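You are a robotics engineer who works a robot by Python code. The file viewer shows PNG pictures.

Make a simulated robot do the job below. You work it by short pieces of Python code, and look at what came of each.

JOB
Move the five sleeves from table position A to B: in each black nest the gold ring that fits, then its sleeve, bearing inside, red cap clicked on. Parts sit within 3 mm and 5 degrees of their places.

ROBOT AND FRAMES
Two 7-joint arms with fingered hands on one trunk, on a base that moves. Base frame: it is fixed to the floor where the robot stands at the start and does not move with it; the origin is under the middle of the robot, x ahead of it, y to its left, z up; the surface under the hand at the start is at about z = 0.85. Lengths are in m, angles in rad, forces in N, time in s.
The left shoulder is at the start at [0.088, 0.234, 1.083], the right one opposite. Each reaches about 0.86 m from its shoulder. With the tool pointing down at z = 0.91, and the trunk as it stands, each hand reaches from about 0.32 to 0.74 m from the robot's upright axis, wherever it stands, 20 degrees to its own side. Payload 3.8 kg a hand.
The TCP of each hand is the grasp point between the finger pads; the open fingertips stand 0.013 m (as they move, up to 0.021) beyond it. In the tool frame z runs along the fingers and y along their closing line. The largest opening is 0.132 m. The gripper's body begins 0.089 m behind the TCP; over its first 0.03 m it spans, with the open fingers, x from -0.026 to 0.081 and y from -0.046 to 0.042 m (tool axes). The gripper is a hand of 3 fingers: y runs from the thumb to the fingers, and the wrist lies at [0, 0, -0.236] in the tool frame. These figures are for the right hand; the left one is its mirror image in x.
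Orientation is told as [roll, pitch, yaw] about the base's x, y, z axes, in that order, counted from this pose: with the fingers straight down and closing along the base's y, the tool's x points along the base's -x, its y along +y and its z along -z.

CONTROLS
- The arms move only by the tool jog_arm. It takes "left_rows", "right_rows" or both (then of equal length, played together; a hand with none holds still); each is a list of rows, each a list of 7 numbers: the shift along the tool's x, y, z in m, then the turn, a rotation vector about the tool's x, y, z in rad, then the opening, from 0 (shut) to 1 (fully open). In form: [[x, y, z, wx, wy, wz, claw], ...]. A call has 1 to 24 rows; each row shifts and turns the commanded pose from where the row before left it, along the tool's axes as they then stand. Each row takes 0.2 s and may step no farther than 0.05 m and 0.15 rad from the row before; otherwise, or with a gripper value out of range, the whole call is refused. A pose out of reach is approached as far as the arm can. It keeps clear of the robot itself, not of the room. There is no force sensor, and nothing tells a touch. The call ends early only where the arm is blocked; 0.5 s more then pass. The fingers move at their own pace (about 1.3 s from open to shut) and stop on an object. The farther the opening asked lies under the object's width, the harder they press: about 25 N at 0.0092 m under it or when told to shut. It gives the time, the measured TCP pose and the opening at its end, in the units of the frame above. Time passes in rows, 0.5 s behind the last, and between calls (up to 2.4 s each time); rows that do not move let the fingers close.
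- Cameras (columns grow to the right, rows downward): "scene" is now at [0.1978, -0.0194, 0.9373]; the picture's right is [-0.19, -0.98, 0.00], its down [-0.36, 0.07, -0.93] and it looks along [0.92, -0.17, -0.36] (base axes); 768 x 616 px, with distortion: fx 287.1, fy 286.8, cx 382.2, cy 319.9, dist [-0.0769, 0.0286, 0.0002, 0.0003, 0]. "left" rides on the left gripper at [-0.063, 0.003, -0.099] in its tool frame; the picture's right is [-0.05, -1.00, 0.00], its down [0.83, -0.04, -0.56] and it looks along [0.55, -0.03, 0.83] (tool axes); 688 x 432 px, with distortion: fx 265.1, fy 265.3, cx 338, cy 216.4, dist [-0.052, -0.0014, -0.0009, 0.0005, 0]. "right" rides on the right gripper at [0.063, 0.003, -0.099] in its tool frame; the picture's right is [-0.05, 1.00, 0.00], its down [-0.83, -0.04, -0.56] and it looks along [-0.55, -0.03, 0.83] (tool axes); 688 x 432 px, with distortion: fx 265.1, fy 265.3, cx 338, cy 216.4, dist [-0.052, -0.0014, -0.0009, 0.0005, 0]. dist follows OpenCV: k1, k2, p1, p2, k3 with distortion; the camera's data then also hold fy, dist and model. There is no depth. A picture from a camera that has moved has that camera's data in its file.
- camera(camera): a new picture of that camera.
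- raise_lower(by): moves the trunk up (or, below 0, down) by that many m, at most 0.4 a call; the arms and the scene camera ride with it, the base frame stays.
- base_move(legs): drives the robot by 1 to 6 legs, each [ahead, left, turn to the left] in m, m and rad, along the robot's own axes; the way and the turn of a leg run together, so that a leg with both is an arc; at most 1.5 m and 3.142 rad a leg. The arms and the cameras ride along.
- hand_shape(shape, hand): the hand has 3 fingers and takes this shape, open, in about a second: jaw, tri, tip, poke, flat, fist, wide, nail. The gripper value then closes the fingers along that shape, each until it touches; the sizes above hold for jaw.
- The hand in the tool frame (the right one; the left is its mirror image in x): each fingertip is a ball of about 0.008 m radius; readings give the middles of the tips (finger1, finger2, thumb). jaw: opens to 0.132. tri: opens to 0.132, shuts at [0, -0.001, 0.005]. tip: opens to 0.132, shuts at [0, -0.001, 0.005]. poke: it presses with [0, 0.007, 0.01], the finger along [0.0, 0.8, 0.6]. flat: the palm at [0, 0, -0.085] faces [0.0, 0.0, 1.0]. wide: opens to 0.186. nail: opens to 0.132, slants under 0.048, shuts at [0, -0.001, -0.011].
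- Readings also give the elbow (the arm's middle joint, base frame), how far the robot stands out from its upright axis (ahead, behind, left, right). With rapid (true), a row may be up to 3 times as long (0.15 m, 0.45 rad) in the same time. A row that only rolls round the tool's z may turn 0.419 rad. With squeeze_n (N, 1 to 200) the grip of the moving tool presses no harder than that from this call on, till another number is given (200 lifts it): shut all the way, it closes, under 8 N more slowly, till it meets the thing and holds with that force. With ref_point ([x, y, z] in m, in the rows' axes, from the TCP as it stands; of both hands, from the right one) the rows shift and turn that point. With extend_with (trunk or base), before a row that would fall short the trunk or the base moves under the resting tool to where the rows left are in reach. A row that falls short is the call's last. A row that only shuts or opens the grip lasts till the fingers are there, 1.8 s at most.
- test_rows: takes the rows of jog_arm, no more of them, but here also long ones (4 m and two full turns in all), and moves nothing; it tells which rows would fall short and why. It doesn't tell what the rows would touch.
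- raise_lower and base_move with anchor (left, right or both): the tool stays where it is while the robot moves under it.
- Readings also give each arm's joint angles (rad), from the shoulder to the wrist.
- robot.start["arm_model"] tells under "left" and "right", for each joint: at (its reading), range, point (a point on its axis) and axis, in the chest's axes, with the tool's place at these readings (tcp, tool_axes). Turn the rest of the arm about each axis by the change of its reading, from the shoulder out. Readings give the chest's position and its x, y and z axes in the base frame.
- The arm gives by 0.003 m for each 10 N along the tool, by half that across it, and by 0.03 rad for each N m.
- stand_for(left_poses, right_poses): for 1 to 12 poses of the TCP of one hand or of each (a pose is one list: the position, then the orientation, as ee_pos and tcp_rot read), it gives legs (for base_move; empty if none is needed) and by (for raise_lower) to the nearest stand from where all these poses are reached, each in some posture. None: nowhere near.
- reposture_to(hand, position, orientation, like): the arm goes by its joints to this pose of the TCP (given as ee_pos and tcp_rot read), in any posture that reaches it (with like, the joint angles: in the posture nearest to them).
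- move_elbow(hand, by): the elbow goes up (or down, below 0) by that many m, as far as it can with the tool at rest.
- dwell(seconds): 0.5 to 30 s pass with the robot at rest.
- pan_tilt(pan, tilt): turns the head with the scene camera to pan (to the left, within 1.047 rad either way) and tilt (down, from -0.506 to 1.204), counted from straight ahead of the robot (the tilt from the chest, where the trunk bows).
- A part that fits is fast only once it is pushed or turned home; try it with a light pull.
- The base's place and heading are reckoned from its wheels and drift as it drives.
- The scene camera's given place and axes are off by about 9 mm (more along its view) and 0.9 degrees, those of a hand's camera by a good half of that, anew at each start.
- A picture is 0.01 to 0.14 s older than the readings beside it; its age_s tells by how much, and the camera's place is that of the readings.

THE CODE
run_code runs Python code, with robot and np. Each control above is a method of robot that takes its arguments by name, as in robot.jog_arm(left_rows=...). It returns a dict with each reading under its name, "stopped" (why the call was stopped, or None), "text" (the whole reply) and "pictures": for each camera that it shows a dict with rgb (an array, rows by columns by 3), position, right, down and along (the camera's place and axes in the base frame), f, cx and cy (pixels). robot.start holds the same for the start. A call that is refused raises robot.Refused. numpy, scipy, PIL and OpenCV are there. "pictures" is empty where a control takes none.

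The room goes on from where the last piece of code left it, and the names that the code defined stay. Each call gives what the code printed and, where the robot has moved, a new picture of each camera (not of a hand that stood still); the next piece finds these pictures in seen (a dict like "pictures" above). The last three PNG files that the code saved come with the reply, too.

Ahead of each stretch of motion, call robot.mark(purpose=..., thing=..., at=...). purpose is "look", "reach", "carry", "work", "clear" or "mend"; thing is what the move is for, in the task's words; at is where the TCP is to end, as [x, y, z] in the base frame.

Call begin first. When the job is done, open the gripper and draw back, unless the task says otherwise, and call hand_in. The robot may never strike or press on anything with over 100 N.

Request:
begin()

```text
The code runs in /workdir/runs/start0.
time: 0.0
left_ee_pos: [0.4816, 0.1591, 1.057]
left_tcp_rot: [0.0, -0.001, 0.0]
left_grip_width: 0.1319
left_shape: jaw
left_fingertips: [[-0.0122, 0.074, 0.0051], [0.0118, 0.0735, 0.0056], [0.0, -0.0749, 0.0039]]
left_joint angles: [2.075, 1.084, -0.916, 1.707, -1.281, 2.002, -0.377]
left_elbow: [0.3572, 0.3942, 1.1617]
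right_ee_pos: [0.3805, -0.2194, 1.0791]
right_tcp_rot: [0.0, 0.001, 0.001]
right_grip_width: 0.132
right_shape: jaw
right_fingertips: [[0.0119, 0.074, 0.0053], [-0.0118, 0.0744, 0.0051], [0.001, -0.0747, 0.0044]]
right_joint angles: [0.314, 2.55, 0.56, 1.922, -0.616, 1.45, 2.32]
right_elbow: [0.1514, -0.4109, 1.3248]
trunk travel left (down, up): [-0.375, 0.107]
robot x, y, heading: [0.0007, -0.0008, -0.003]
stands out: [0.569, 0.28, 0.47, 0.488]
chest position: [0.0402, 0.0015, 1.0745]
chest axes: [[0.8929, 0.0, -0.4503], [0.0, 1.0, 0.0], [0.4503, 0.0, 0.8929]]
head pan, tilt: [-0.187, 0.372]
at 0 s; pictures: scene, right, left
```

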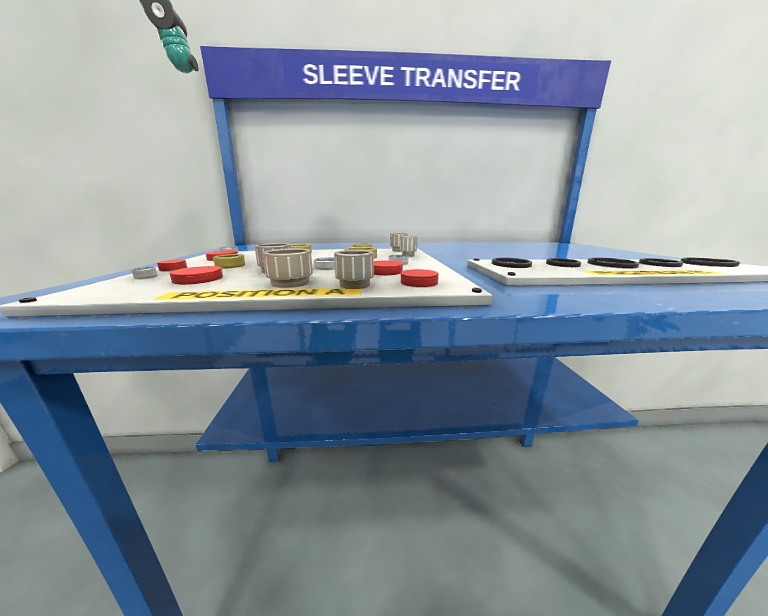

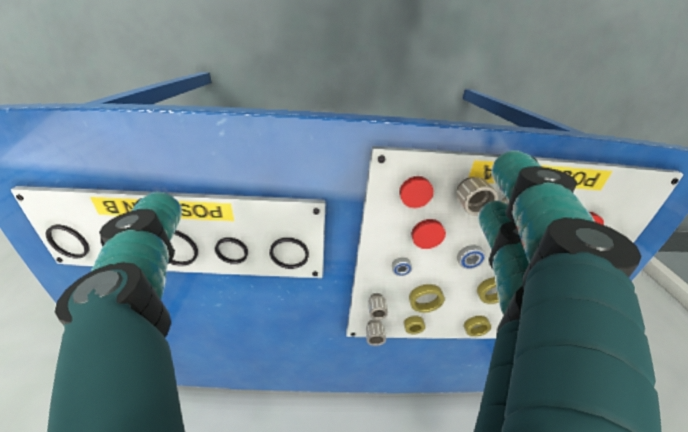

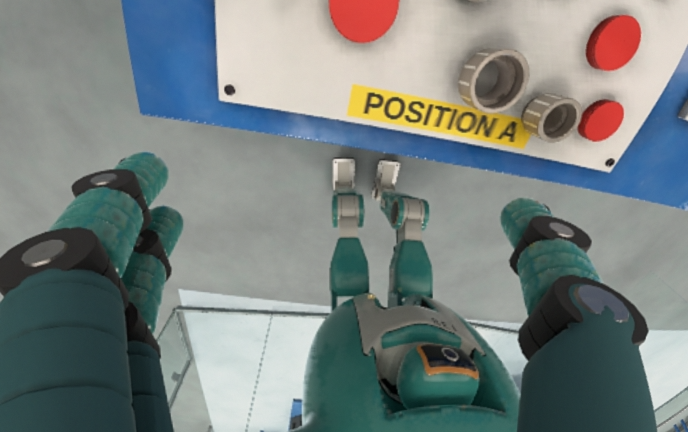

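```python
import cv2, json
from PIL import Image
s=robot.start
for k,v in s.items():
    if k not in('pictures','text'): print(k,v)
for k,p in s['pictures'].items():
    print(k,{a:(b if a!='rgb' else b.shape) for a,b in p.items()})
def up(p,name,box=None,sc=3):
    im=Image.fromarray(np.asarray(p['rgb']).astype(np.uint8))
    if box: im=im.crop(box)
    im=im.resize((int(im.width*sc),int(im.height*sc)),Image.LANCZOS); im.save(name)
up(s['pictures']['scene'],'a.png',(0,200,768,340),2.4)
up(s['pictures']['right'],'b.png',(330,120,688,360),4)
up(s['pictures']['left'],'c.png',(180,0,688,200),3)
import os; print(os.listdir('.'))
```

```text
stopped None
time 0.0
left_ee_pos [0.4816, 0.1591, 1.057]
left_tcp_rot [0.0, -0.001, 0.0]
left_grip_width 0.1319
left_shape jaw
left_fingertips [[-0.0122, 0.074, 0.0051], [0.0118, 0.0735, 0.0056], [0.0, -0.0749, 0.0039]]
left_joint angles [2.075, 1.084, -0.916, 1.707, -1.281, 2.002, -0.377]
left_elbow [0.3572, 0.3942, 1.1617]
right_ee_pos [0.3805, -0.2194, 1.0791]
right_tcp_rot [0.0, 0.001, 0.001]
right_grip_width 0.132
right_shape jaw
right_fingertips [[0.0119, 0.074, 0.0053], [-0.0118, 0.0744, 0.0051], [0.001, -0.0747, 0.0044]]
right_joint angles [0.314, 2.55, 0.56, 1.922, -0.616, 1.45, 2.32]
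right_elbow [0.1514, -0.4109, 1.3248]
trunk travel left (down, up) [-0.375, 0.107]
robot x, y, heading [0.0007, -0.0008, -0.003]
stands out [0.569, 0.28, 0.47, 0.488]
chest position [0.0402, 0.0015, 1.0745]
chest axes [[0.8929, 0.0, -0.4503], [0.0, 1.0, 0.0], [0.4503, 0.0, 0.8929]]
head pan, tilt [-0.187, 0.372]
arm_model {'left': {'at': [2.07572, 1.08472, -0.91543, 1.70658, -1.28142, 2.00259, -0.37647], 'range': [[-1.15192, 2.96706], [-0.40143, 2.56563], [-2.56563, 2.56563], [0.03491, 2.51327], [-2.86234, 2.86234], [-2.00713, 2.00713], [-3.00197, 3.00197]], 'point': [[0.02, 0.1739, 0.0], [0.0379, 0.234, 0.0289], [0.0978, 0.2895, 0.0807], [0.2433, 0.3961, 0.2195], [0.2727, 0.3294, 0.2876], [0.2949, 0.1586, 0.3937], [0.3197, 0.1585, 0.3446]], 'axis': [[0.0, -0.9553, -0.2955], [-0.4838, -0.2586, 0.8361], [-0.6193, -0.5739, -0.5358], [0.7604, -0.2685, -0.5913], [-0.1098, 0.8443, -0.5245], [0.8305, 0.3679, 0.4183], [-0.45, 0.0005, 0.893]], 'slides': [False, False, False, False, False, False, False], 'tcp': [0.4013, 0.1584, 0.1827], 'tool_axes': [[-0.893, -0.0003, -0.45], [0.0, 1.0, -0.0006], [0.45, -0.0005, -0.893]]}, 'right': {'at': [0.31451, 2.54975, 0.55973, 1.92108, -0.61628, 1.45037, 2.31919], 'range': [[-1.15192, 2.96706], [-0.40143, 2.56563], [-2.56563, 2.56563], [0.03491, 2.51327], [-2.86234, 2.86234], [-2.00713, 2.00713], [-3.00197, 3.00197]], 'point': [[0.02, -0.1739, 0.0], [0.0263, -0.2426, 0.001], [0.0075, -0.2975, 0.0784], [-0.0162, -0.4103, 0.2746], [0.0522, -0.3565, 0.3232], [0.1946, -0.2198, 0.3678], [0.2194, -0.2198, 0.3187]], 'axis': [[0.0, -0.9553, 0.2955], [-0.951, -0.0914, -0.2955], [-0.1942, -0.567, 0.8005], [-0.7089, 0.6452, 0.2851], [0.7036, 0.6756, 0.2205], [-0.6075, 0.7328, -0.3065], [0.4504, 0.0001, -0.8928]], 'slides': [False, False, False, False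, False, False, False], 'tcp': [0.3011, -0.2198, 0.1568], 'tool_axes': [[-0.8928, 0.0, -0.4504], [0.0, 1.0, 0.0001], [0.4504, 0.0001, -0.8928]]}}
scene {'position': array([ 0.1978, -0.0194,  0.9373]), 'right': array([-0.1852, -0.9827,  0.    ]), 'down': array([-0.3563,  0.0672, -0.932 ]), 'along': array([ 0.9158, -0.1726, -0.3626]), 'f': 287.1, 'cx': 382.2, 'cy': 319.9, 'fy': 286.8, 'dist': array([-0.0769,  0.0286,  0.0002,  0.0003,  0.    ]), 'model': 'radial', 'age_s': 0.033, 'rgb': (616, 768, 3)}
right {'position': array([ 0.3177, -0.2163,  1.1763]), 'right': array([5.210e-02, 9.986e-01, 7.000e-04]), 'down': array([ 0.831 , -0.0437,  0.5546]), 'along': array([ 0.5538, -0.0283, -0.8322]), 'f': 265.1, 'cx': 338.0, 'cy': 216.4, 'fy': 265.3, 'dist': array([-0.052 , -0.0014, -0.0009,  0.0005,  0.    ]), 'model': 'radial', 'age_s': 0.053, 'rgb': (432, 688, 3)}
left {'position': array([0.5437, 0.163 , 1.1562]), 'right': array([ 5.300e-02, -9.986e-01, -9.000e-04]), 'down': array([-0.8301, -0.0445,  0.5559]), 'along': array([-0.5551, -0.0287, -0.8313]), 'f': 265.1, 'cx': 338.0, 'cy': 216.4, 'fy': 265.3, 'dist': array([-0.052 , -0.0014, -0.0009,  0.0005,  0.    ]), 'model': 'radial', 'age_s': 0.031, 'rgb': (432, 688, 3)}
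['now.json', '.link', '.new', 'a.png', '.mark', 'c.png', '.shown', 'printed.txt', 'pics', 'b.png']
at 0 s; pictures: a.png, b.png, c.png
```

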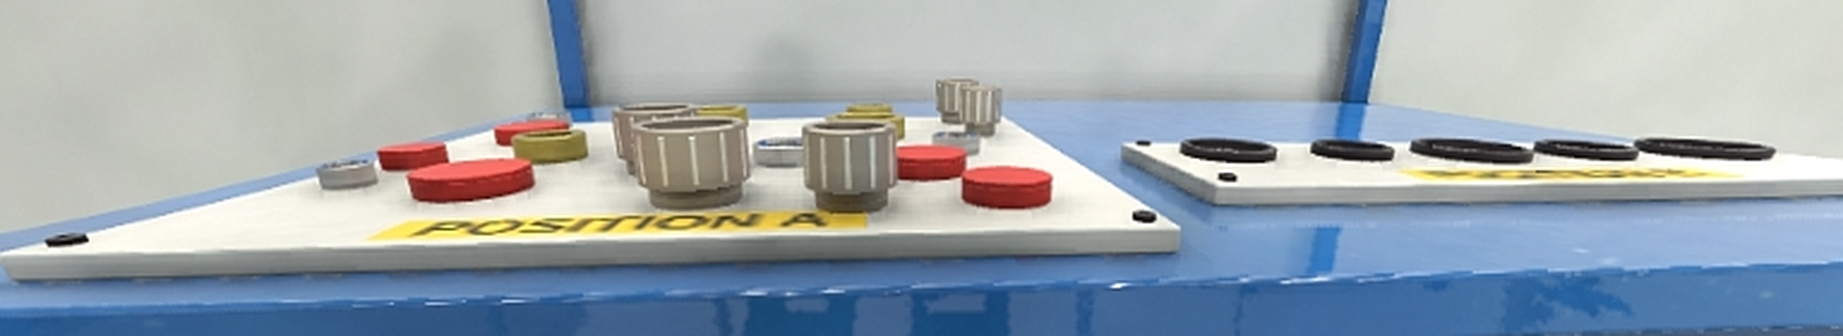

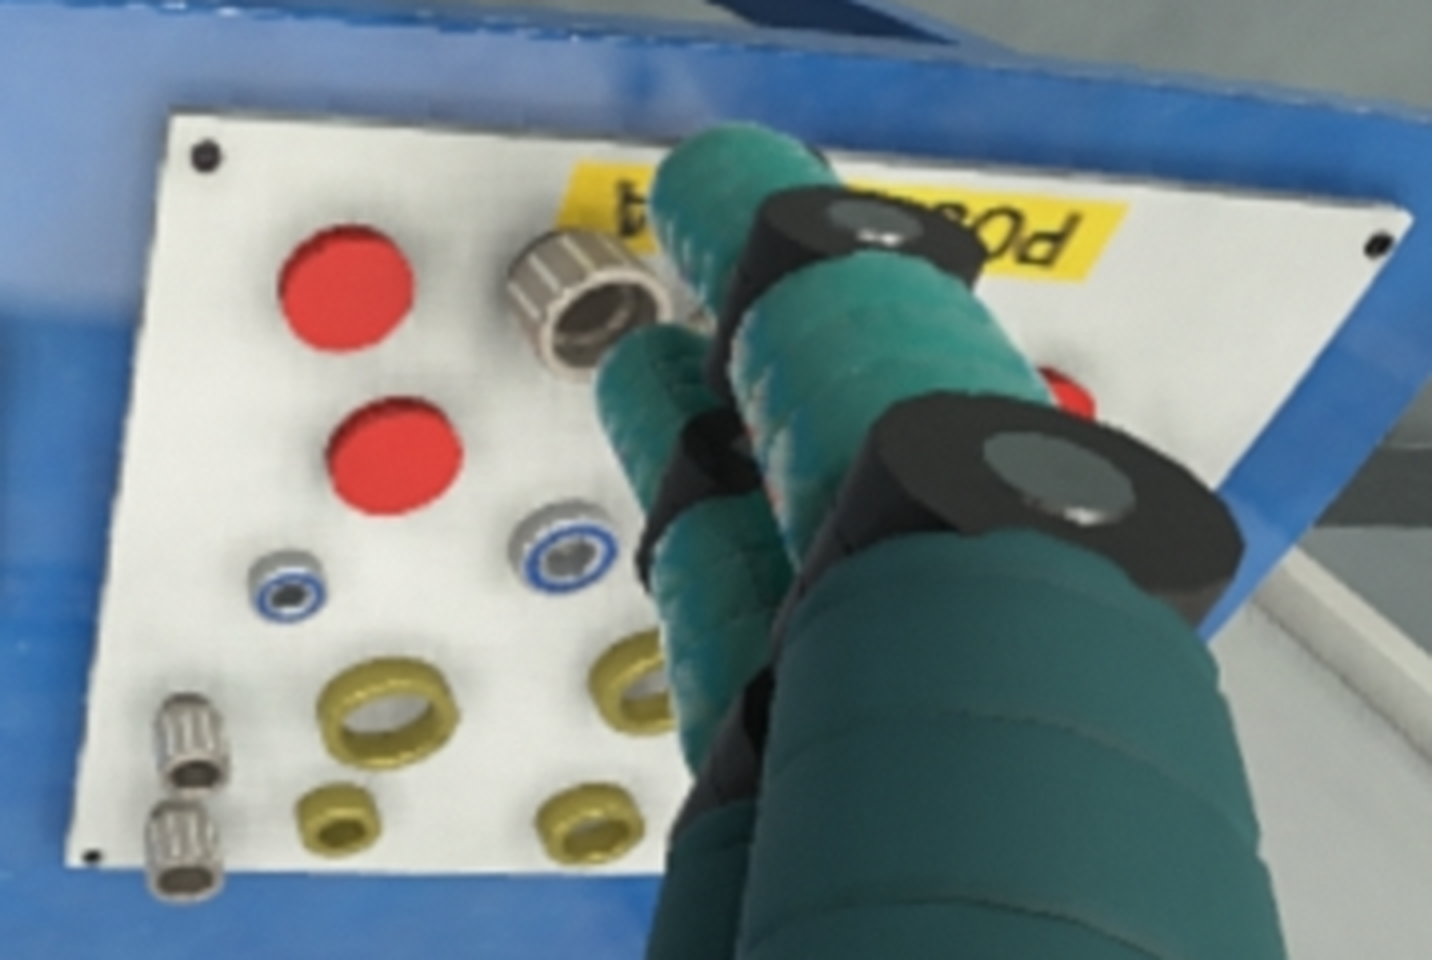

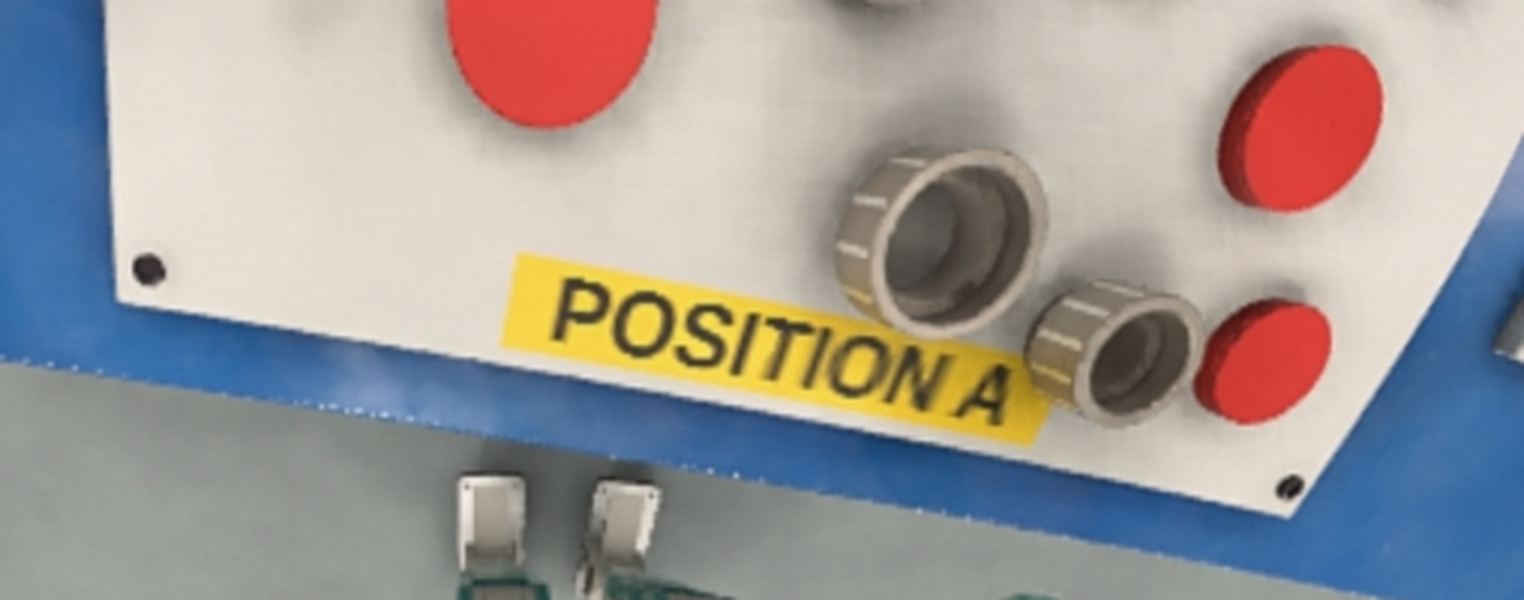

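```python
from scipy.spatial.transform import Rotation as Rot
def K(p): return np.array([[p['f'],0,p['cx']],[0,p['fy'],p['cy']],[0,0,1.]])
def Rc(p): return np.array([p['right'],p['down'],p['along']],float)  # rows
def ray(p,uv):
    uv=np.array(uv,float).reshape(-1,1,2)
    n=cv2.undistortPointsIter(uv,K(p),np.array(p['dist'],float),None,None,(3,100,1e-9)).reshape(-1,2)
    d=np.c_[n,np.ones(len(n))]@Rc(p)
    return d/np.linalg.norm(d,axis=1,keepdims=True)
def proj(p,X):
    X=np.array(X,float).reshape(-1,3)
    c=(X-p['position'])@Rc(p).T
    x=c[:,0]/c[:,2];y=c[:,1]/c[:,2];r2=x*x+y*y
    k1,k2,p1,p2,k3=p['dist']
    g=1+k1*r2+k2*r2*r2+k3*r2**3
    xd=x*g+2*p1*x*y+p2*(r2+2*x*x); yd=y*g+p1*(r2+2*y*y)+2*p2*x*y
    out=np.c_[p['f']*xd+p['cx'],p['fy']*yd+p['cy']]
    out[(c[:,2]<=0)|(r2>4.0)]=-1e4
    return out
def onz(p,uv,z):
    d=ray(p,uv); o=np.array(p['position'])
    return o+d*((z-o[2])/d[:,2])[:,None]
def tri(obs):
    A=np.zeros((3,3));b=np.zeros(3)
    for p,uv in obs:
        d=ray(p,uv)[0];M=np.eye(3)-np.outer(d,d);A+=M;b+=M@p['position']
    X=np.linalg.solve(A,b)
    return X,[ (proj(p,X)[0]-uv).round(1) for p,uv in obs]
def ortho(p,z,x0,x1,y0,y1,res=0.0005):
    xs=np.arange(x1,x0,-res);ys=np.arange(y1,y0,-res)
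    X,Y=np.meshgrid(xs,ys,indexing='ij')
    uv=proj(p,np.c_[X.ravel(),Y.ravel(),np.full(X.size,z)]).reshape(*X.shape,2).astype(np.float32)
    return cv2.remap(np.asarray(p['rgb']).astype(np.uint8),uv[...,0],uv[...,1],cv2.INTER_CUBIC)
def grid(im,x0,x1,y0,y1,res=0.0005,step=0.05):
    im=im.copy()
    for x in np.arange(np.ceil(x0/step)*step,x1,step):
        r=int(round((x1-x)/res)); cv2.line(im,(0,r),(12,r),(255,0,255),1); cv2.putText(im,'%.2f'%x,(14,r+4),0,0.45,(255,0,255),1)
    for y in np.arange(np.ceil(y0/step)*step,y1,step):
        c=int(round((y1-y)/res)); cv2.line(im,(c,0),(c,12),(255,0,255),1); cv2.putText(im,'%.2f'%y,(c-15,26),0,0.45,(255,0,255),1)
    return im
P0=s['pictures']
S,R_,L_=P0['scene'],P0['right'],P0['left']
print(tri([(R_,(381.4,159.2)),(L_,(609.8,162.3))]))
print(tri([(R_,(674.7,181)),(L_,(229.6,89.8))]))
print(tri([(R_,(381.4,159.2)),(L_,(609.8,162.3)),(S,(476.5,290))]))
print(tri([(R_,(674.7,181)),(L_,(229.6,89.8)),(S,(27.5,299.5))]))
b=(0.3,0.9,-0.65,0.35)
Image.fromarray(grid(ortho(R_,0.86,*b,res=0.0007),*b,res=0.0007)).save('a.png')
Image.fromarray(grid(ortho(L_,0.86,*b,res=0.0007),*b,res=0.0007)).save('b.png')
```

```text
(array([ 0.44511626, -0.17091342,  0.86811899]), [array([-1.4,  2.8]), array([-3.2,  1.9])])
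(array([0.49565323, 0.27554387, 0.85577839]), [array([-0.8,  0.4]), array([-0.5,  0.9])])
(array([ 0.44707554, -0.16740953,  0.86547312]), [array([1.1, 3.3]), array([-6.5, -0.6]), array([ 6.5, -2.4])])
(array([0.49728054, 0.26801272, 0.86214418]), [array([-1.5,  3.5]), array([4.4, 0.4]), array([-12.4,   1.7])])
at 0 s; pictures: a.png, b.png
```

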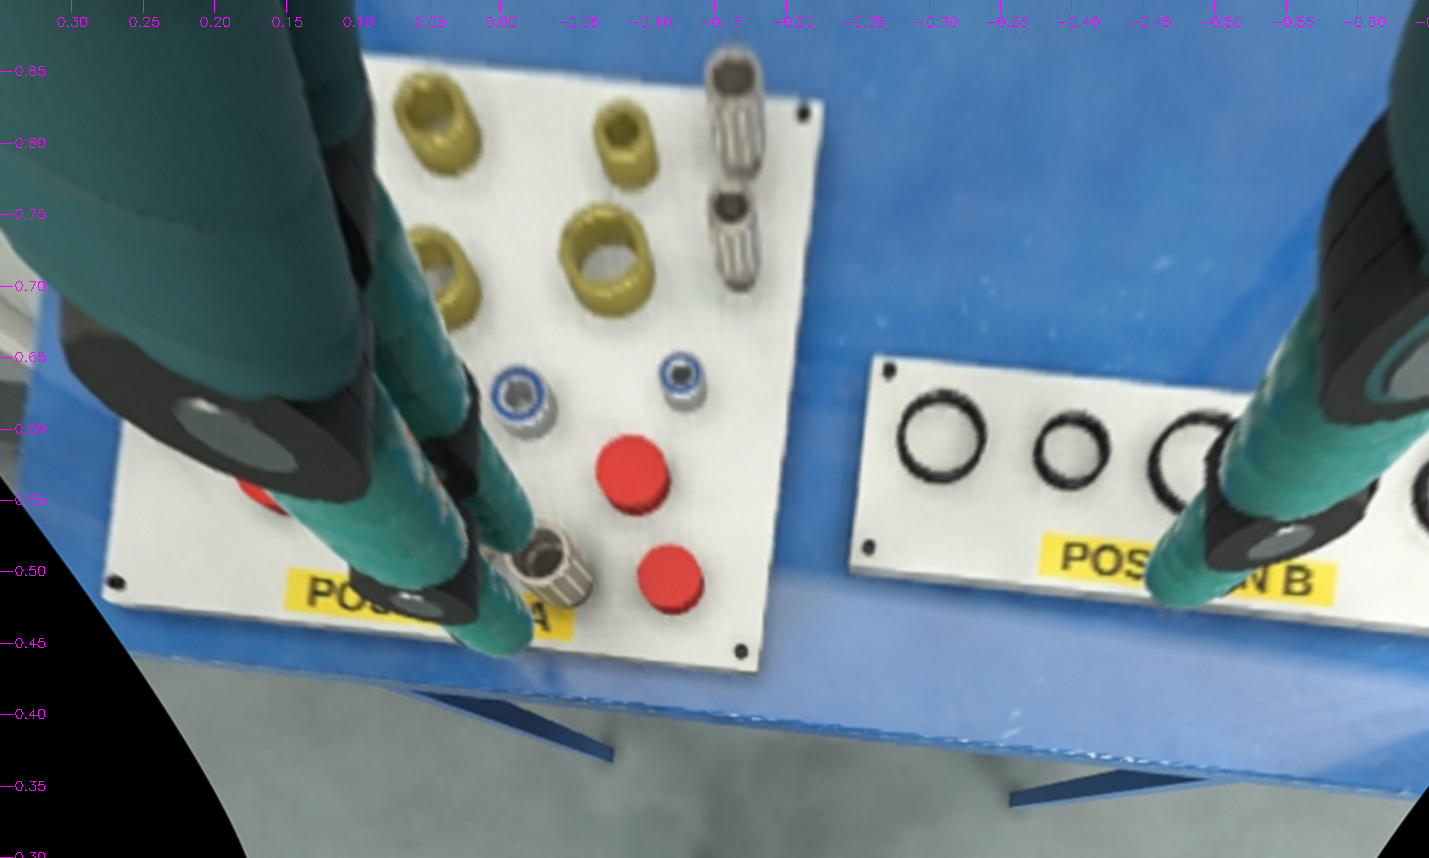

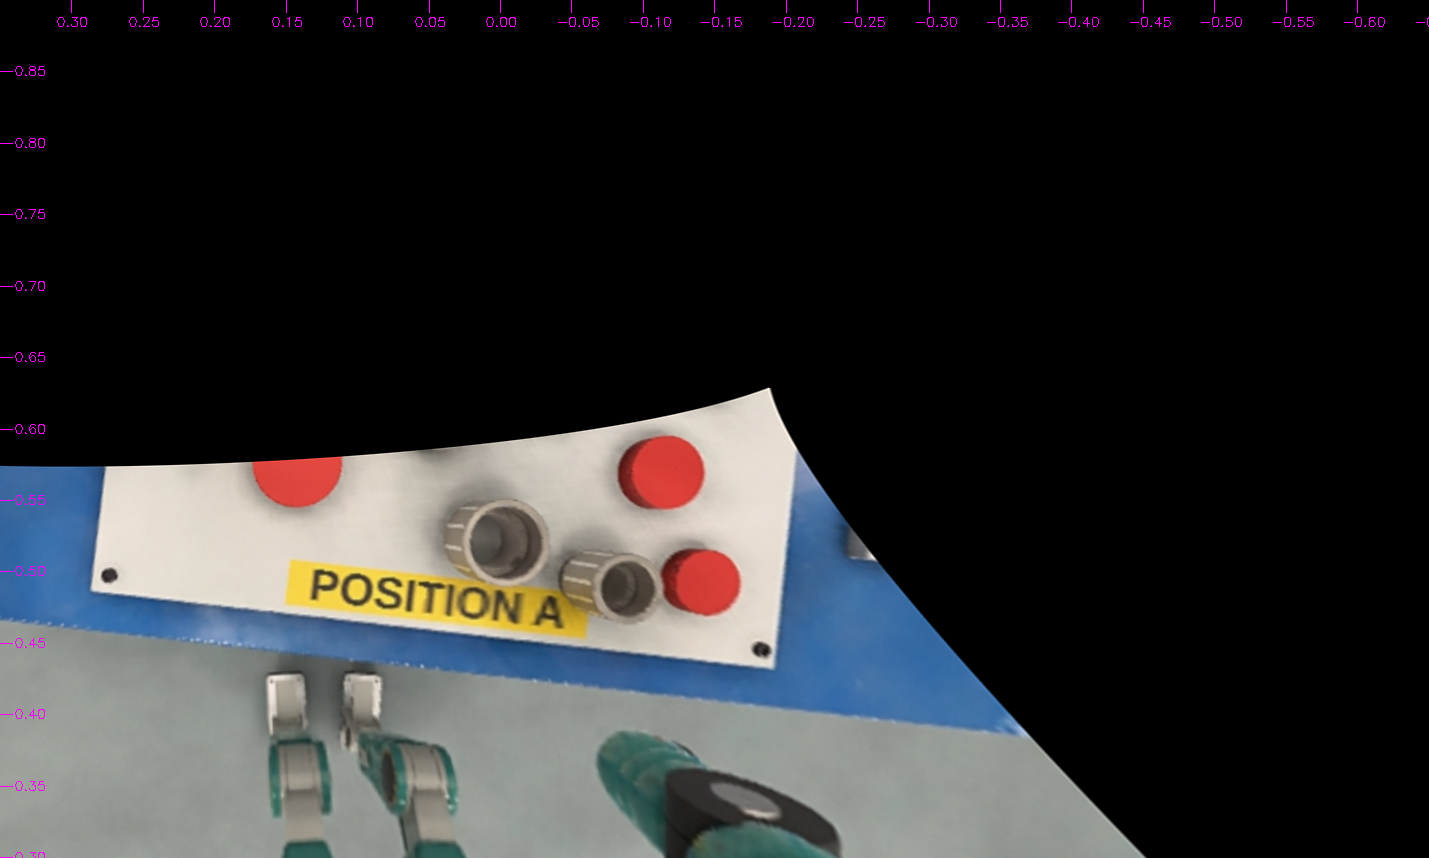

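```python
up(S,'a.png',(110,225,300,300),8)
up(S,'b.png',(260,225,450,300),8)
up(S,'c.png',(460,240,768,295),5)
for n,uv in dict(b1=(144,277),c1=(172,269),c2=(196,281),c3=(221.7,260),b2=(228,251),r=(229,266),b3=(325,268),b4=(398,263),c4=(387,273),c5=(419.5,284),s1=(290,284),s2=(354,286),scr=(476.5,291),scl=(27.5,300.5)).items():
    print(n,onz(S,uv,0.862).round(3))
def pose(x,y,z=0.88,yaw=0): return [x,y,z,0,0,yaw]
sets={'all':[pose(0.82,0.2),pose(0.80,-0.17),pose(0.49,-0.12),pose(0.62,0.24),pose(0.555,-0.675),pose(0.594,-0.308)],
 'noleft':[pose(0.81,0.04),pose(0.80,-0.17),pose(0.49,-0.12),pose(0.555,-0.675),pose(0.594,-0.308)],
 'one':[pose(0.81,0.04)], 'two':[pose(0.82,0.2)]}
for k,v in sets.items():
    for h in('left','right'):
        try:
            r=robot.stand_for(**{h+'_poses':v}); print(k,h,r['text'])
        except Exception as e: print(k,h,'ERR',e)
```

```text
b1 [[0.591 0.213 0.862]]
c1 [[0.641 0.203 0.862]]
c2 [[0.551 0.135 0.862]]
c3 [[0.706 0.155 0.862]]
b2 [[0.824 0.18  0.862]]
r [[0.644 0.125 0.862]]
b3 [[ 0.595 -0.015  0.862]]
b4 [[ 0.613 -0.122  0.862]]
c4 [[ 0.546 -0.091  0.862]]
c5 [[ 0.485 -0.114  0.862]]
s1 [[0.512 0.023 0.862]]
s2 [[ 0.489 -0.044  0.862]]
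scr [[ 0.448 -0.161  0.862]]
scl [[0.499 0.26  0.862]]
all left legs: None
by: None
all right legs: None
by: None
noleft left legs: [[0.15, -0.45, 0.0], [0.0, 0.0, -0.262]]
by: 0.0
noleft right legs: [[0.15, -0.075, 0.0], [0.0, 0.0, 0.524]]
by: -0.1
one left legs: [[0.225, -0.15, 0.0]]
by: 0.0
one right legs: [[0.225, 0.075, 0.0], [0.0, 0.0, 0.262]]
by: 0.0
two left legs: [[0.225, 0.0, 0.0], [0.0, 0.0, -0.262]]
by: 0.0
two right legs: [[0.225, 0.15, 0.0], [0.0, 0.0, 0.524]]
by: 0.0
at 0 s; pictures: scene, a.png, b.png, c.png
```

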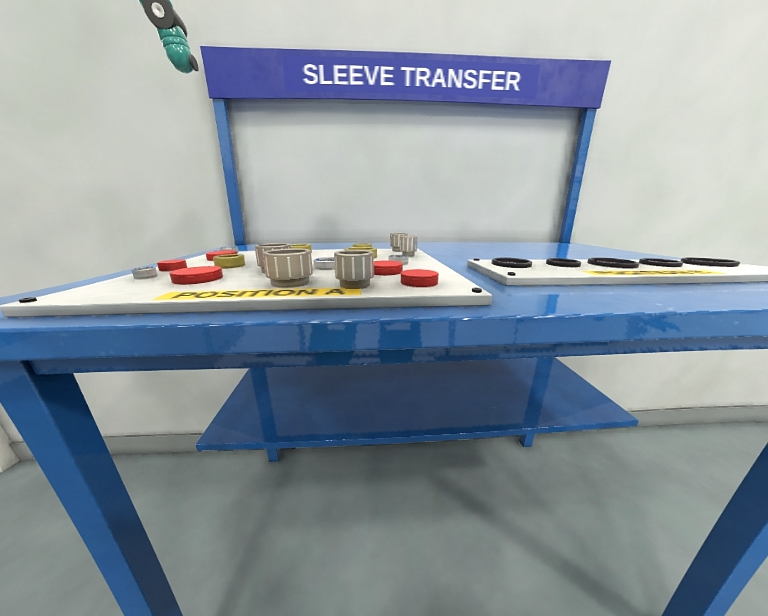

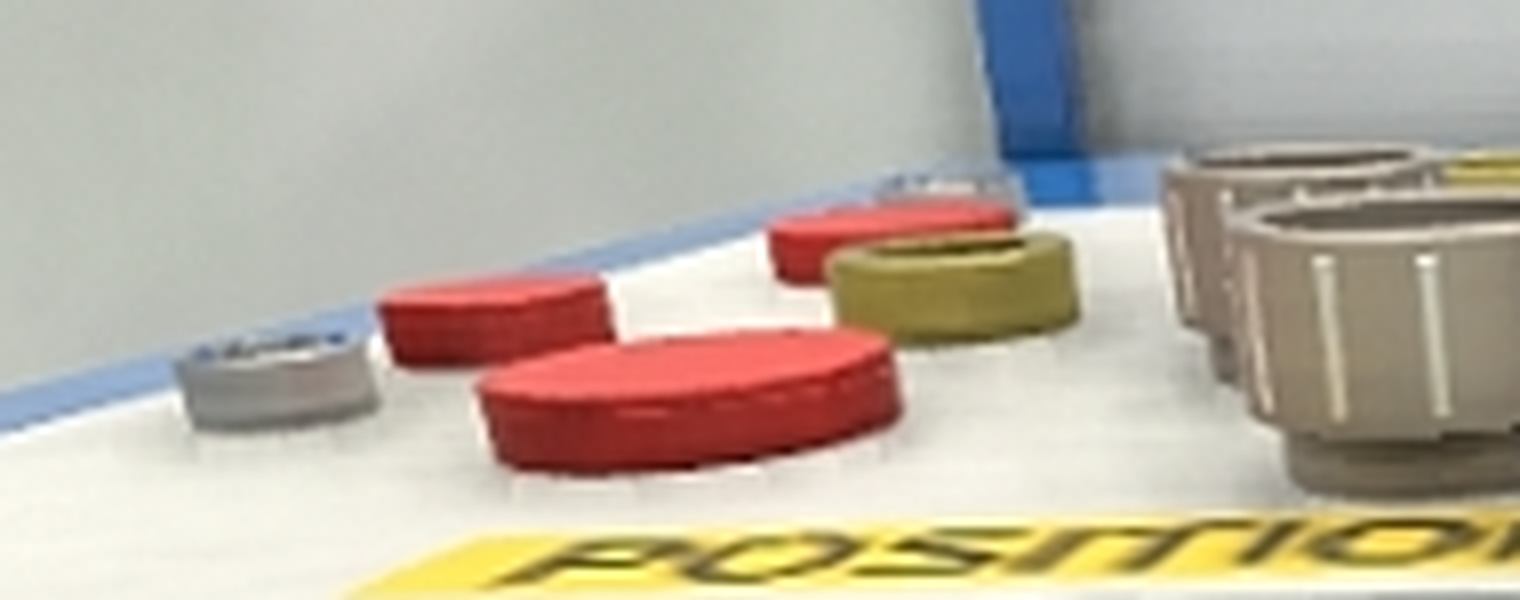

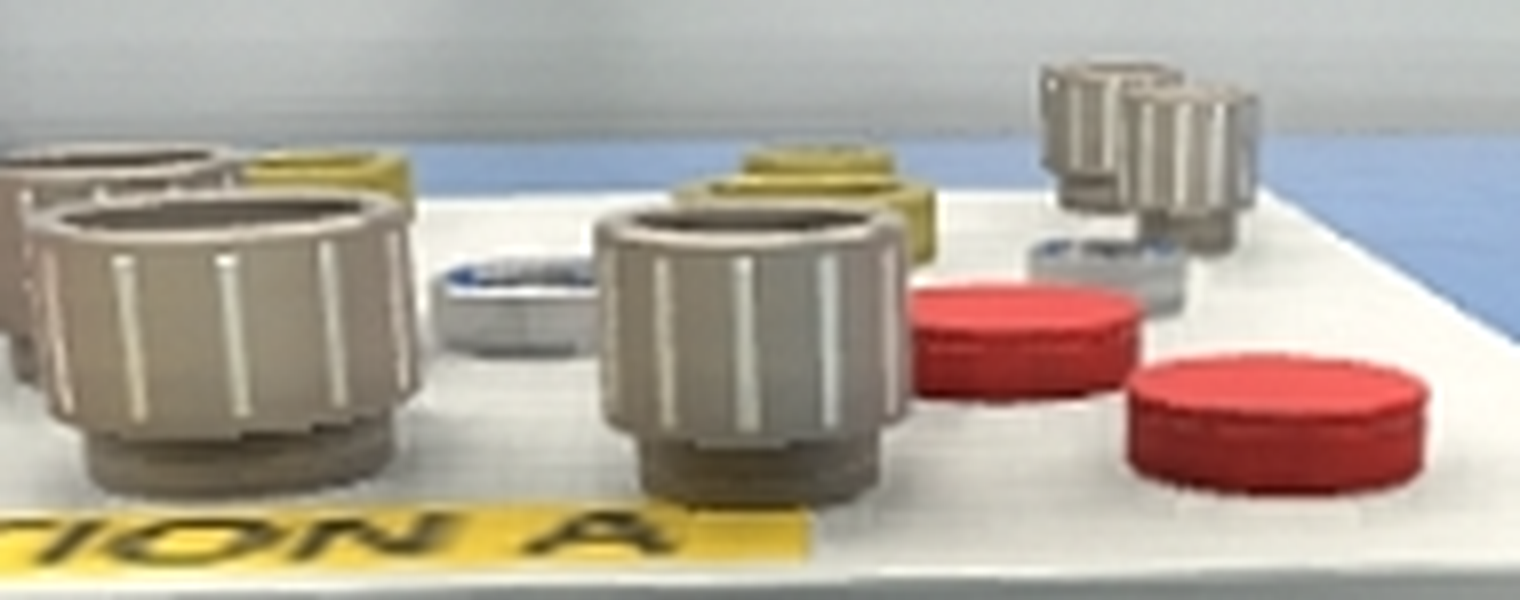

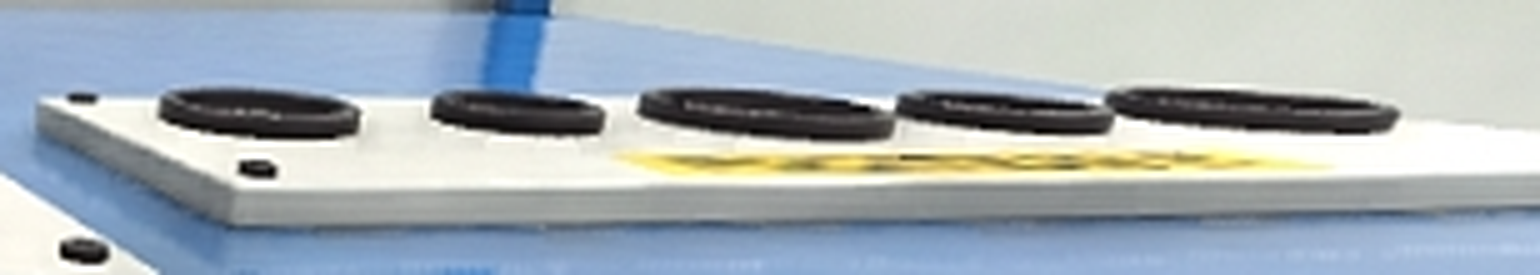

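```python
up(L_,'a.png',(250,130,520,432),3.5)
print(onz(L_,[(343,160),(388,161)],0.02))
AM=s['arm_model']
def fk(hand,q,full=False):
    m=AM[hand]; T=np.eye(4); pts=[];axs=[]
    for i in range(7):
        a=np.array(m['axis'][i]);a=a/np.linalg.norm(a);p=np.array(m['point'][i])
        pts.append(T[:3,:3]@p+T[:3,3]);axs.append(T[:3,:3]@a)
        Rm=Rot.from_rotvec(a*(q[i]-m['at'][i])).as_matrix()
        Ti=np.eye(4);Ti[:3,:3]=Rm;Ti[:3,3]=p-Rm@p
        T=T@Ti
    pos=T[:3,:3]@np.array(m['tcp'])+T[:3,3]; Rt=T[:3,:3]@np.array(m['tool_axes']).T
    return (pos,Rt,np.array(pts),np.array(axs)) if full else (pos,Rt)
Cp=np.array(s['chest position']);Ca=np.array(s['chest axes']).T
for h in('left','right'):
    p,Rt,pts,axs=fk(h,s[h+'_joint angles'],True)
    print(h,Cp+Ca@p,(Ca@Rt).round(3)); print((pts@Ca.T+Cp).round(3))
    print(np.linalg.norm(pts[3]-pts[1]),np.linalg.norm(pts[5]-pts[3]))
import inspect
print([a for a in dir(robot) if not a.startswith('_')])
```

```text
[[ 0.09229365  0.11745218  0.02      ]
 [ 0.09881916 -0.08674165  0.02      ]]
left [0.48062197 0.15957535 1.05636888] [[-1.     0.001 -0.002]
 [ 0.001  1.    -0.   ]
 [ 0.002 -0.    -1.   ]]
[[0.058 0.175 1.065]
 [0.087 0.236 1.083]
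 [0.164 0.291 1.102]
 [0.356 0.397 1.161]
 [0.413 0.331 1.208]
 [0.481 0.16  1.293]
 [0.481 0.16  1.238]]
0.3237189066968116 0.29902249105455125
right [ 0.37942234 -0.21814421  1.07859384] [[-1.     0.    -0.001]
 [ 0.     1.    -0.   ]
 [ 0.001 -0.    -1.   ]]
[[ 0.058 -0.172  1.065]
 [ 0.064 -0.241  1.064]
 [ 0.082 -0.296  1.141]
 [ 0.149 -0.409  1.327]
 [ 0.232 -0.355  1.339]
 [ 0.38  -0.218  1.315]
 [ 0.38  -0.218  1.26 ]]
0.32370742880482545 0.29902028279253146
['Refused', 'start']
at 0 s; pictures: a.png
```

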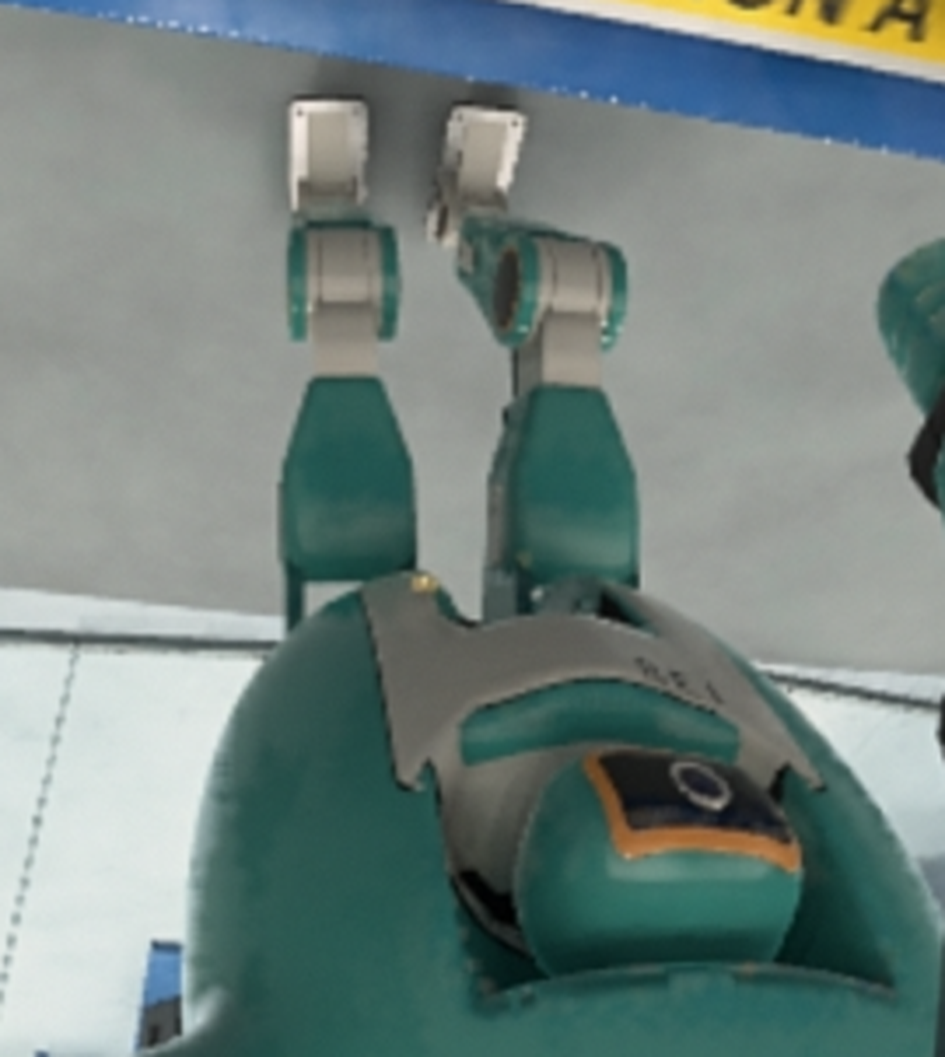

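```python
def ony(p,uv,y):
    d=ray(p,uv); o=np.array(p['position']); return o+d*((y-o[1])/d[:,1])[:,None]
print(ony(L_,[(371.5,296),(450,354),(425,324),(422,335),(400,307)],0.0).round(3))
print(onz(R_,[(233,251),(289,253),(178,247),(67,242),(120,245)],0.865).round(3))
parts=dict(r1=(0.71,0.04),r2=(0.81,0.04),r3=(0.71,-0.075),r4=(0.79,-0.09),r5=(0.66,0.14),s1=(0.52,0.025),s2=(0.495,-0.048),s3=(0.6,0.06),s4=(0.71,-0.165),s5=(0.79,-0.17),
 b1=(0.6,0.22),b2=(0.84,0.19),c1=(0.66,0.215),c2=(0.575,0.145),c3=(0.73,0.17),c4=(0.565,-0.095),c5=(0.495,-0.12),n1=(0.594,-0.308),n5=(0.555,-0.675))
import time
def reach(st,xy,z,yaw):
    c,sn=np.cos(st[2]),np.sin(st[2]); d=np.array(xy)-st[:2]
    q=[c*d[0]+sn*d[1],-sn*d[0]+c*d[1],z,0,0,yaw-st[2]]
    r=robot.stand_for(right_poses=[q])
    return r.get('legs') is not None and len(r['legs'])==0 and abs(r['by'])<1e-6
t=time.time()
for st in [(0.15,0.03,0.35),(0.15,0.0,0.52),(0.17,0.06,0.2)]:
    st=np.array(st)
    print(st,[k for k,v in parts.items() if not reach(st,v,0.875 if k[0]!='n' else 0.9,0.8)],time.time()-t)
```

```text
[[-0.227  0.     0.516]
 [ 0.216  0.     0.976]
 [ 0.166  0.     0.898]
 [ 0.141  0.     0.902]
 [ 0.061  0.     0.783]]
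[[ 0.581 -0.394  0.865]
 [ 0.589 -0.307  0.865]
 [ 0.569 -0.48   0.865]
 [ 0.552 -0.669  0.865]
 [ 0.561 -0.576  0.865]]
[0.15 0.03 0.35] ['r2', 'b2', 'c1', 'c3', 'c5', 'n5'] 5.22572135925293
[0.15 0.   0.52] ['r2', 's2', 'b2', 'c1', 'c3', 'c5', 'n5'] 10.506155490875244
[0.17 0.06 0.2 ] ['r2', 'r4', 's5', 'b1', 'b2', 'c1', 'c3', 'c5', 'n5'] 15.98382019996643
at 0 s; pictures: scene
```

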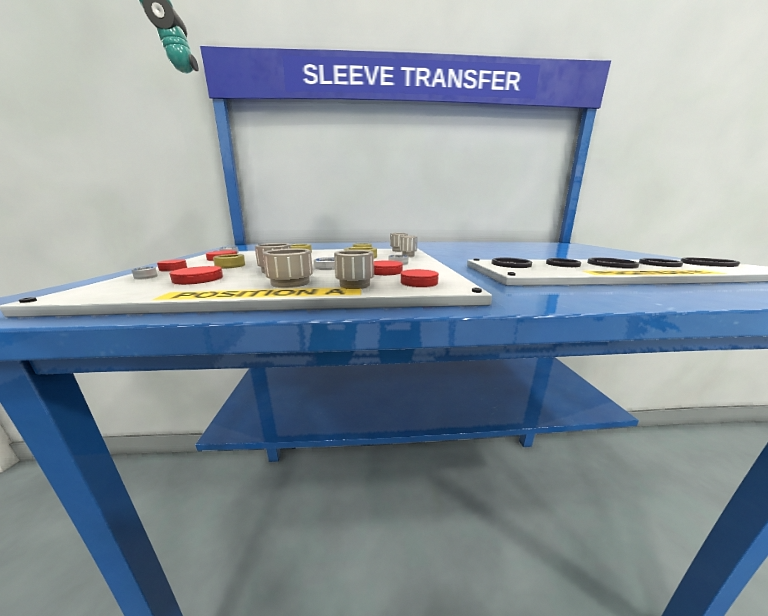

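```python
D0=np.diag([-1.,1,-1])
def Rtool(rpy): return Rot.from_euler('xyz',rpy).as_matrix()@D0
def rpy_of(Rm): return Rot.from_matrix(Rm@D0).as_euler('xyz')
def row_between(p0,R0,p1,R1,g):
    return list(R0.T@(np.array(p1)-p0))+list(Rot.from_matrix(R0.T@R1).as_rotvec())+[g]
p0=np.array(s['right_ee_pos']);R0=Rtool(s['right_tcp_rot'])
r=robot.test_rows(right_rows=[row_between(p0,R0,(0.75,-0.23,0.875),Rtool([0,0,0.5]),1)])
print(r.keys());print(r['text'])
r=robot.test_rows(right_rows=[row_between(p0,R0,(0.65,-0.23,0.875),Rtool([0,0,0.5]),1)])
print(r['text'])
r=robot.test_rows(right_rows=[row_between(p0,R0,(0.26,-0.23,0.875),Rtool([0,0,0.5]),1)])
print(r['text'])
```

```text
dict_keys(['stopped', 'text', 'right hand would fall short', 'right fingertips at the last pose, as now bent (base frame)', 'pictures'])
right hand would fall short: row 1 (row 1: joint 2 at its end (1 is at the shoulder); short by 0.261 m and 0.314 rad; no clear posture reaches the last pose from here; it does with the base 0.1 m ahead and 0.0 to the left; it does with the tool turned by [0.244, -0.454, 0.0] rad about the base axes; with extend_with the robot looks for a place from which the rows are in reach)
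right fingertips at the last pose, as now bent (base frame): [[0.704, -0.172, 0.87], [0.725, -0.16, 0.87], [0.786, -0.297, 0.871]]
right hand would fall short: row 1 (row 1: joint 2 at its end (1 is at the shoulder); short by 0.154 m and 0.227 rad; another posture of the arm reaches the last pose; with extend_with the robot looks for a place from which the rows are in reach)
right fingertips at the last pose, as now bent (base frame): [[0.604, -0.171, 0.87], [0.625, -0.16, 0.87], [0.686, -0.297, 0.871]]
right hand would fall short: row 1 (row 1: joint 4 at its end (1 is at the shoulder); short by 0.055 m and 0.122 rad; the last pose is in reach with the trunk moved by 0.1 m; with extend_with the robot looks for a place from which the rows are in reach)
right fingertips at the last pose, as now bent (base frame): [[0.214, -0.171, 0.869], [0.235, -0.16, 0.87], [0.296, -0.296, 0.871]]
at 0 s; pictures: scene
```

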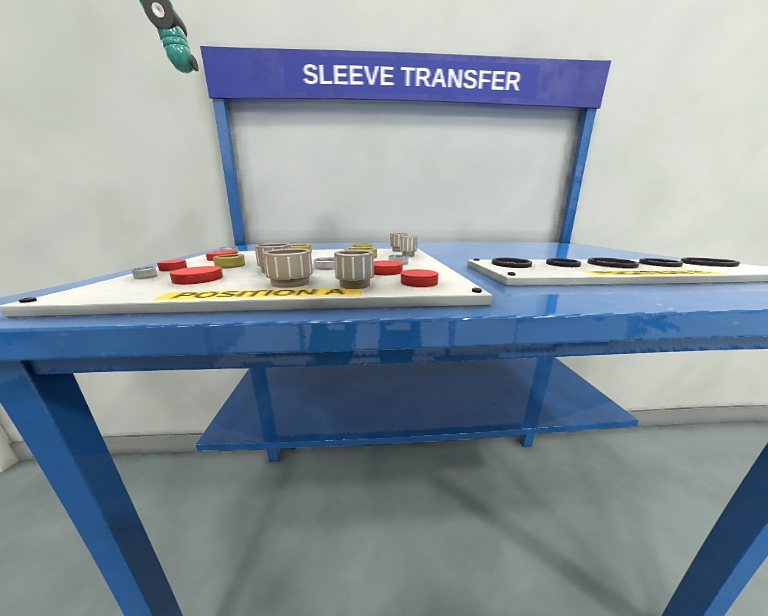

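```python
from scipy.optimize import least_squares
RNG=np.array(AM['right']['range'])
def ik(pos,Rt,q0,hand='right',Cp=Cp,Ca=Ca,wc=0.02,qref=None):
    pc=Ca.T@(np.array(pos)-Cp);Rc_=Ca.T@Rt
    mid=RNG.mean(1);half=(RNG[:,1]-RNG[:,0])/2
    def f(q):
        p,Rm=fk(hand,q)
        return np.r_[(p-pc)*30,Rot.from_matrix(Rm@Rc_.T).as_rotvec()*8,wc*((q-mid)/half)**3 if qref is None else wc*(q-qref)]
    r=least_squares(f,np.clip(q0,RNG[:,0]+1e-3,RNG[:,1]-1e-3),bounds=(RNG[:,0],RNG[:,1]),max_nfev=80)
    p,Rm,pts,_=fk(hand,r.x,True)
    return r.x,np.linalg.norm(p-pc),np.linalg.norm(Rot.from_matrix(Rm@Rc_.T).as_rotvec()),Cp+Ca@pts[3]
qs=np.array([1.9,1.0,0.9,1.5,1.2,1.8,0.5])
sh=np.array([0.087,-0.236])
np.set_printoptions(linewidth=200,suppress=True,precision=4)
rng=np.random.default_rng(0)
for i in range(10):
    q,e,er,el=ik((0.5,-0.2,0.9),Rtool([0,0,0.5]),rng.uniform(RNG[:,0],RNG[:,1]))
    if e<0.002: print(q.round(2),el.round(2))
```

```text
[ 2.49  1.23 -2.02  1.86 -1.17  1.21  2.02] [ 0.31 -0.41  1.23]
[ 2.67 -0.34  2.28  1.85 -1.82 -1.39 -2.93] [0.29 0.   1.18]
[ 2.67 -0.34  2.28  1.85 -1.82 -1.39 -2.93] [0.29 0.   1.18]
[-0.85  2.57  1.39  1.68 -1.23  1.37  1.98] [ 0.3  -0.41  1.19]
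[ 1.95  1.26 -1.29  1.86 -1.41  1.57  2.12] [ 0.33 -0.44  1.13]
[ 1.86  1.24 -1.16  1.86  1.7  -1.63 -1.01] [ 0.33 -0.44  1.11]
at 0 s; pictures: none, as the robot has not moved
```

```python
qs=np.array([1.95,1.26,-1.29,1.86,-1.41,1.57,2.12])
for ang in [-110,-90,-70,-45,-20,0,20,40,55,70]:
    a=np.radians(ang); out=[];q=qs.copy()
    for rr in [0.2,0.24,0.28,0.4,0.5,0.56,0.59,0.61,0.62]:
        xy=sh+rr*np.array([np.cos(a),np.sin(a)])
        q,e,er,el=ik((*xy,0.89),Rtool([0,0,a+1.0]),q if rr>0.21 else qs)
        marg=np.minimum(q-RNG[:,0],RNG[:,1]-q)
        out.append('%.2f:%s'%(rr,'ok%.1f/%d'%(marg.min(),marg.argmin()+1) if e<0.001 else 'X%.0f'%(e*1000)))
    print(ang,out)
for ang in [-90,-45,0,25,50]:
    a=np.radians(ang)
    print(ang,[(rr,reach(np.zeros(3),sh+rr*np.array([np.cos(a),np.sin(a)]),0.89,a+1.0)) for rr in [0.24,0.28,0.32,0.5,0.54,0.56,0.58,0.6]])
```

```text
-110 ['0.20:X39', '0.24:X22', '0.28:X12', '0.40:ok0.1/2', '0.50:ok0.4/2', '0.56:ok0.6/2', '0.59:ok0.6/6', '0.61:ok0.5/6', '0.62:ok0.5/6']
-90 ['0.20:X77', '0.24:X80', '0.28:X61', '0.40:X19', '0.50:ok0.2/2', '0.56:ok0.3/2', '0.59:ok0.5/2', '0.61:ok0.6/2', '0.62:ok0.4/4']
-70 ['0.20:X41', '0.24:X35', '0.28:X29', '0.40:ok0.0/2', '0.50:ok0.3/2', '0.56:ok0.4/2', '0.59:ok0.6/2', '0.61:ok0.5/4', '0.62:ok0.2/4']
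-45 ['0.20:X21', '0.24:ok0.0/4', '0.28:ok0.1/4', '0.40:ok0.4/2', '0.50:ok0.6/6', '0.56:ok0.5/6', '0.59:ok0.5/6', '0.61:ok0.4/6', '0.62:ok0.2/4']
-20 ['0.20:X4', '0.24:ok0.1/4', '0.28:ok0.2/4', '0.40:ok0.3/2', '0.50:ok0.1/2', '0.56:X6', '0.59:X22', '0.61:X32', '0.62:X38']
0 ['0.20:X19', '0.24:ok0.0/4', '0.28:ok0.1/4', '0.40:ok0.6/6', '0.50:ok0.5/6', '0.56:ok0.5/6', '0.59:ok0.5/6', '0.61:ok0.4/6', '0.62:ok0.3/4']
20 ['0.20:X22', '0.24:ok0.0/4', '0.28:ok0.1/4', '0.40:ok0.6/4', '0.50:ok0.6/6', '0.56:ok0.5/6', '0.59:ok0.5/6', '0.61:ok0.5/6', '0.62:ok0.3/4']
40 ['0.20:X24', '0.24:X2', '0.28:ok0.1/4', '0.40:ok0.6/4', '0.50:ok0.6/6', '0.56:ok0.6/6', '0.59:ok0.5/6', '0.61:ok0.5/6', '0.62:ok0.4/4']
55 ['0.20:X25', '0.24:X3', '0.28:ok0.1/4', '0.40:ok0.6/4', '0.50:ok0.6/6', '0.56:ok0.5/2', '0.59:ok0.4/2', '0.61:ok0.2/2', '0.62:ok0.2/2']
70 ['0.20:X26', '0.24:X3', '0.28:ok0.1/4', '0.40:ok0.6/4', '0.50:ok0.4/2', '0.56:ok0.2/2', '0.59:ok0.1/2', '0.61:ok0.0/2', '0.62:X3']
-90 [(0.24, False), (0.28, True), (0.32, True), (0.5, True), (0.54, False), (0.56, False), (0.58, False), (0.6, False)]
-45 [(0.24, True), (0.28, True), (0.32, True), (0.5, False), (0.54, False), (0.56, False), (0.58, False), (0.6, False)]
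0 [(0.24, True), (0.28, True), (0.32, True), (0.5, False), (0.54, False), (0.56, False), (0.58, False), (0.6, False)]
25 [(0.24, True), (0.28, True), (0.32, True), (0.5, False), (0.54, False), (0.56, False), (0.58, False), (0.6, False)]
50 [(0.24, False), (0.28, True), (0.32, True), (0.5, False), (0.54, False), (0.56, False), (0.58, False), (0.6, False)]
at 0 s; pictures: scene
```

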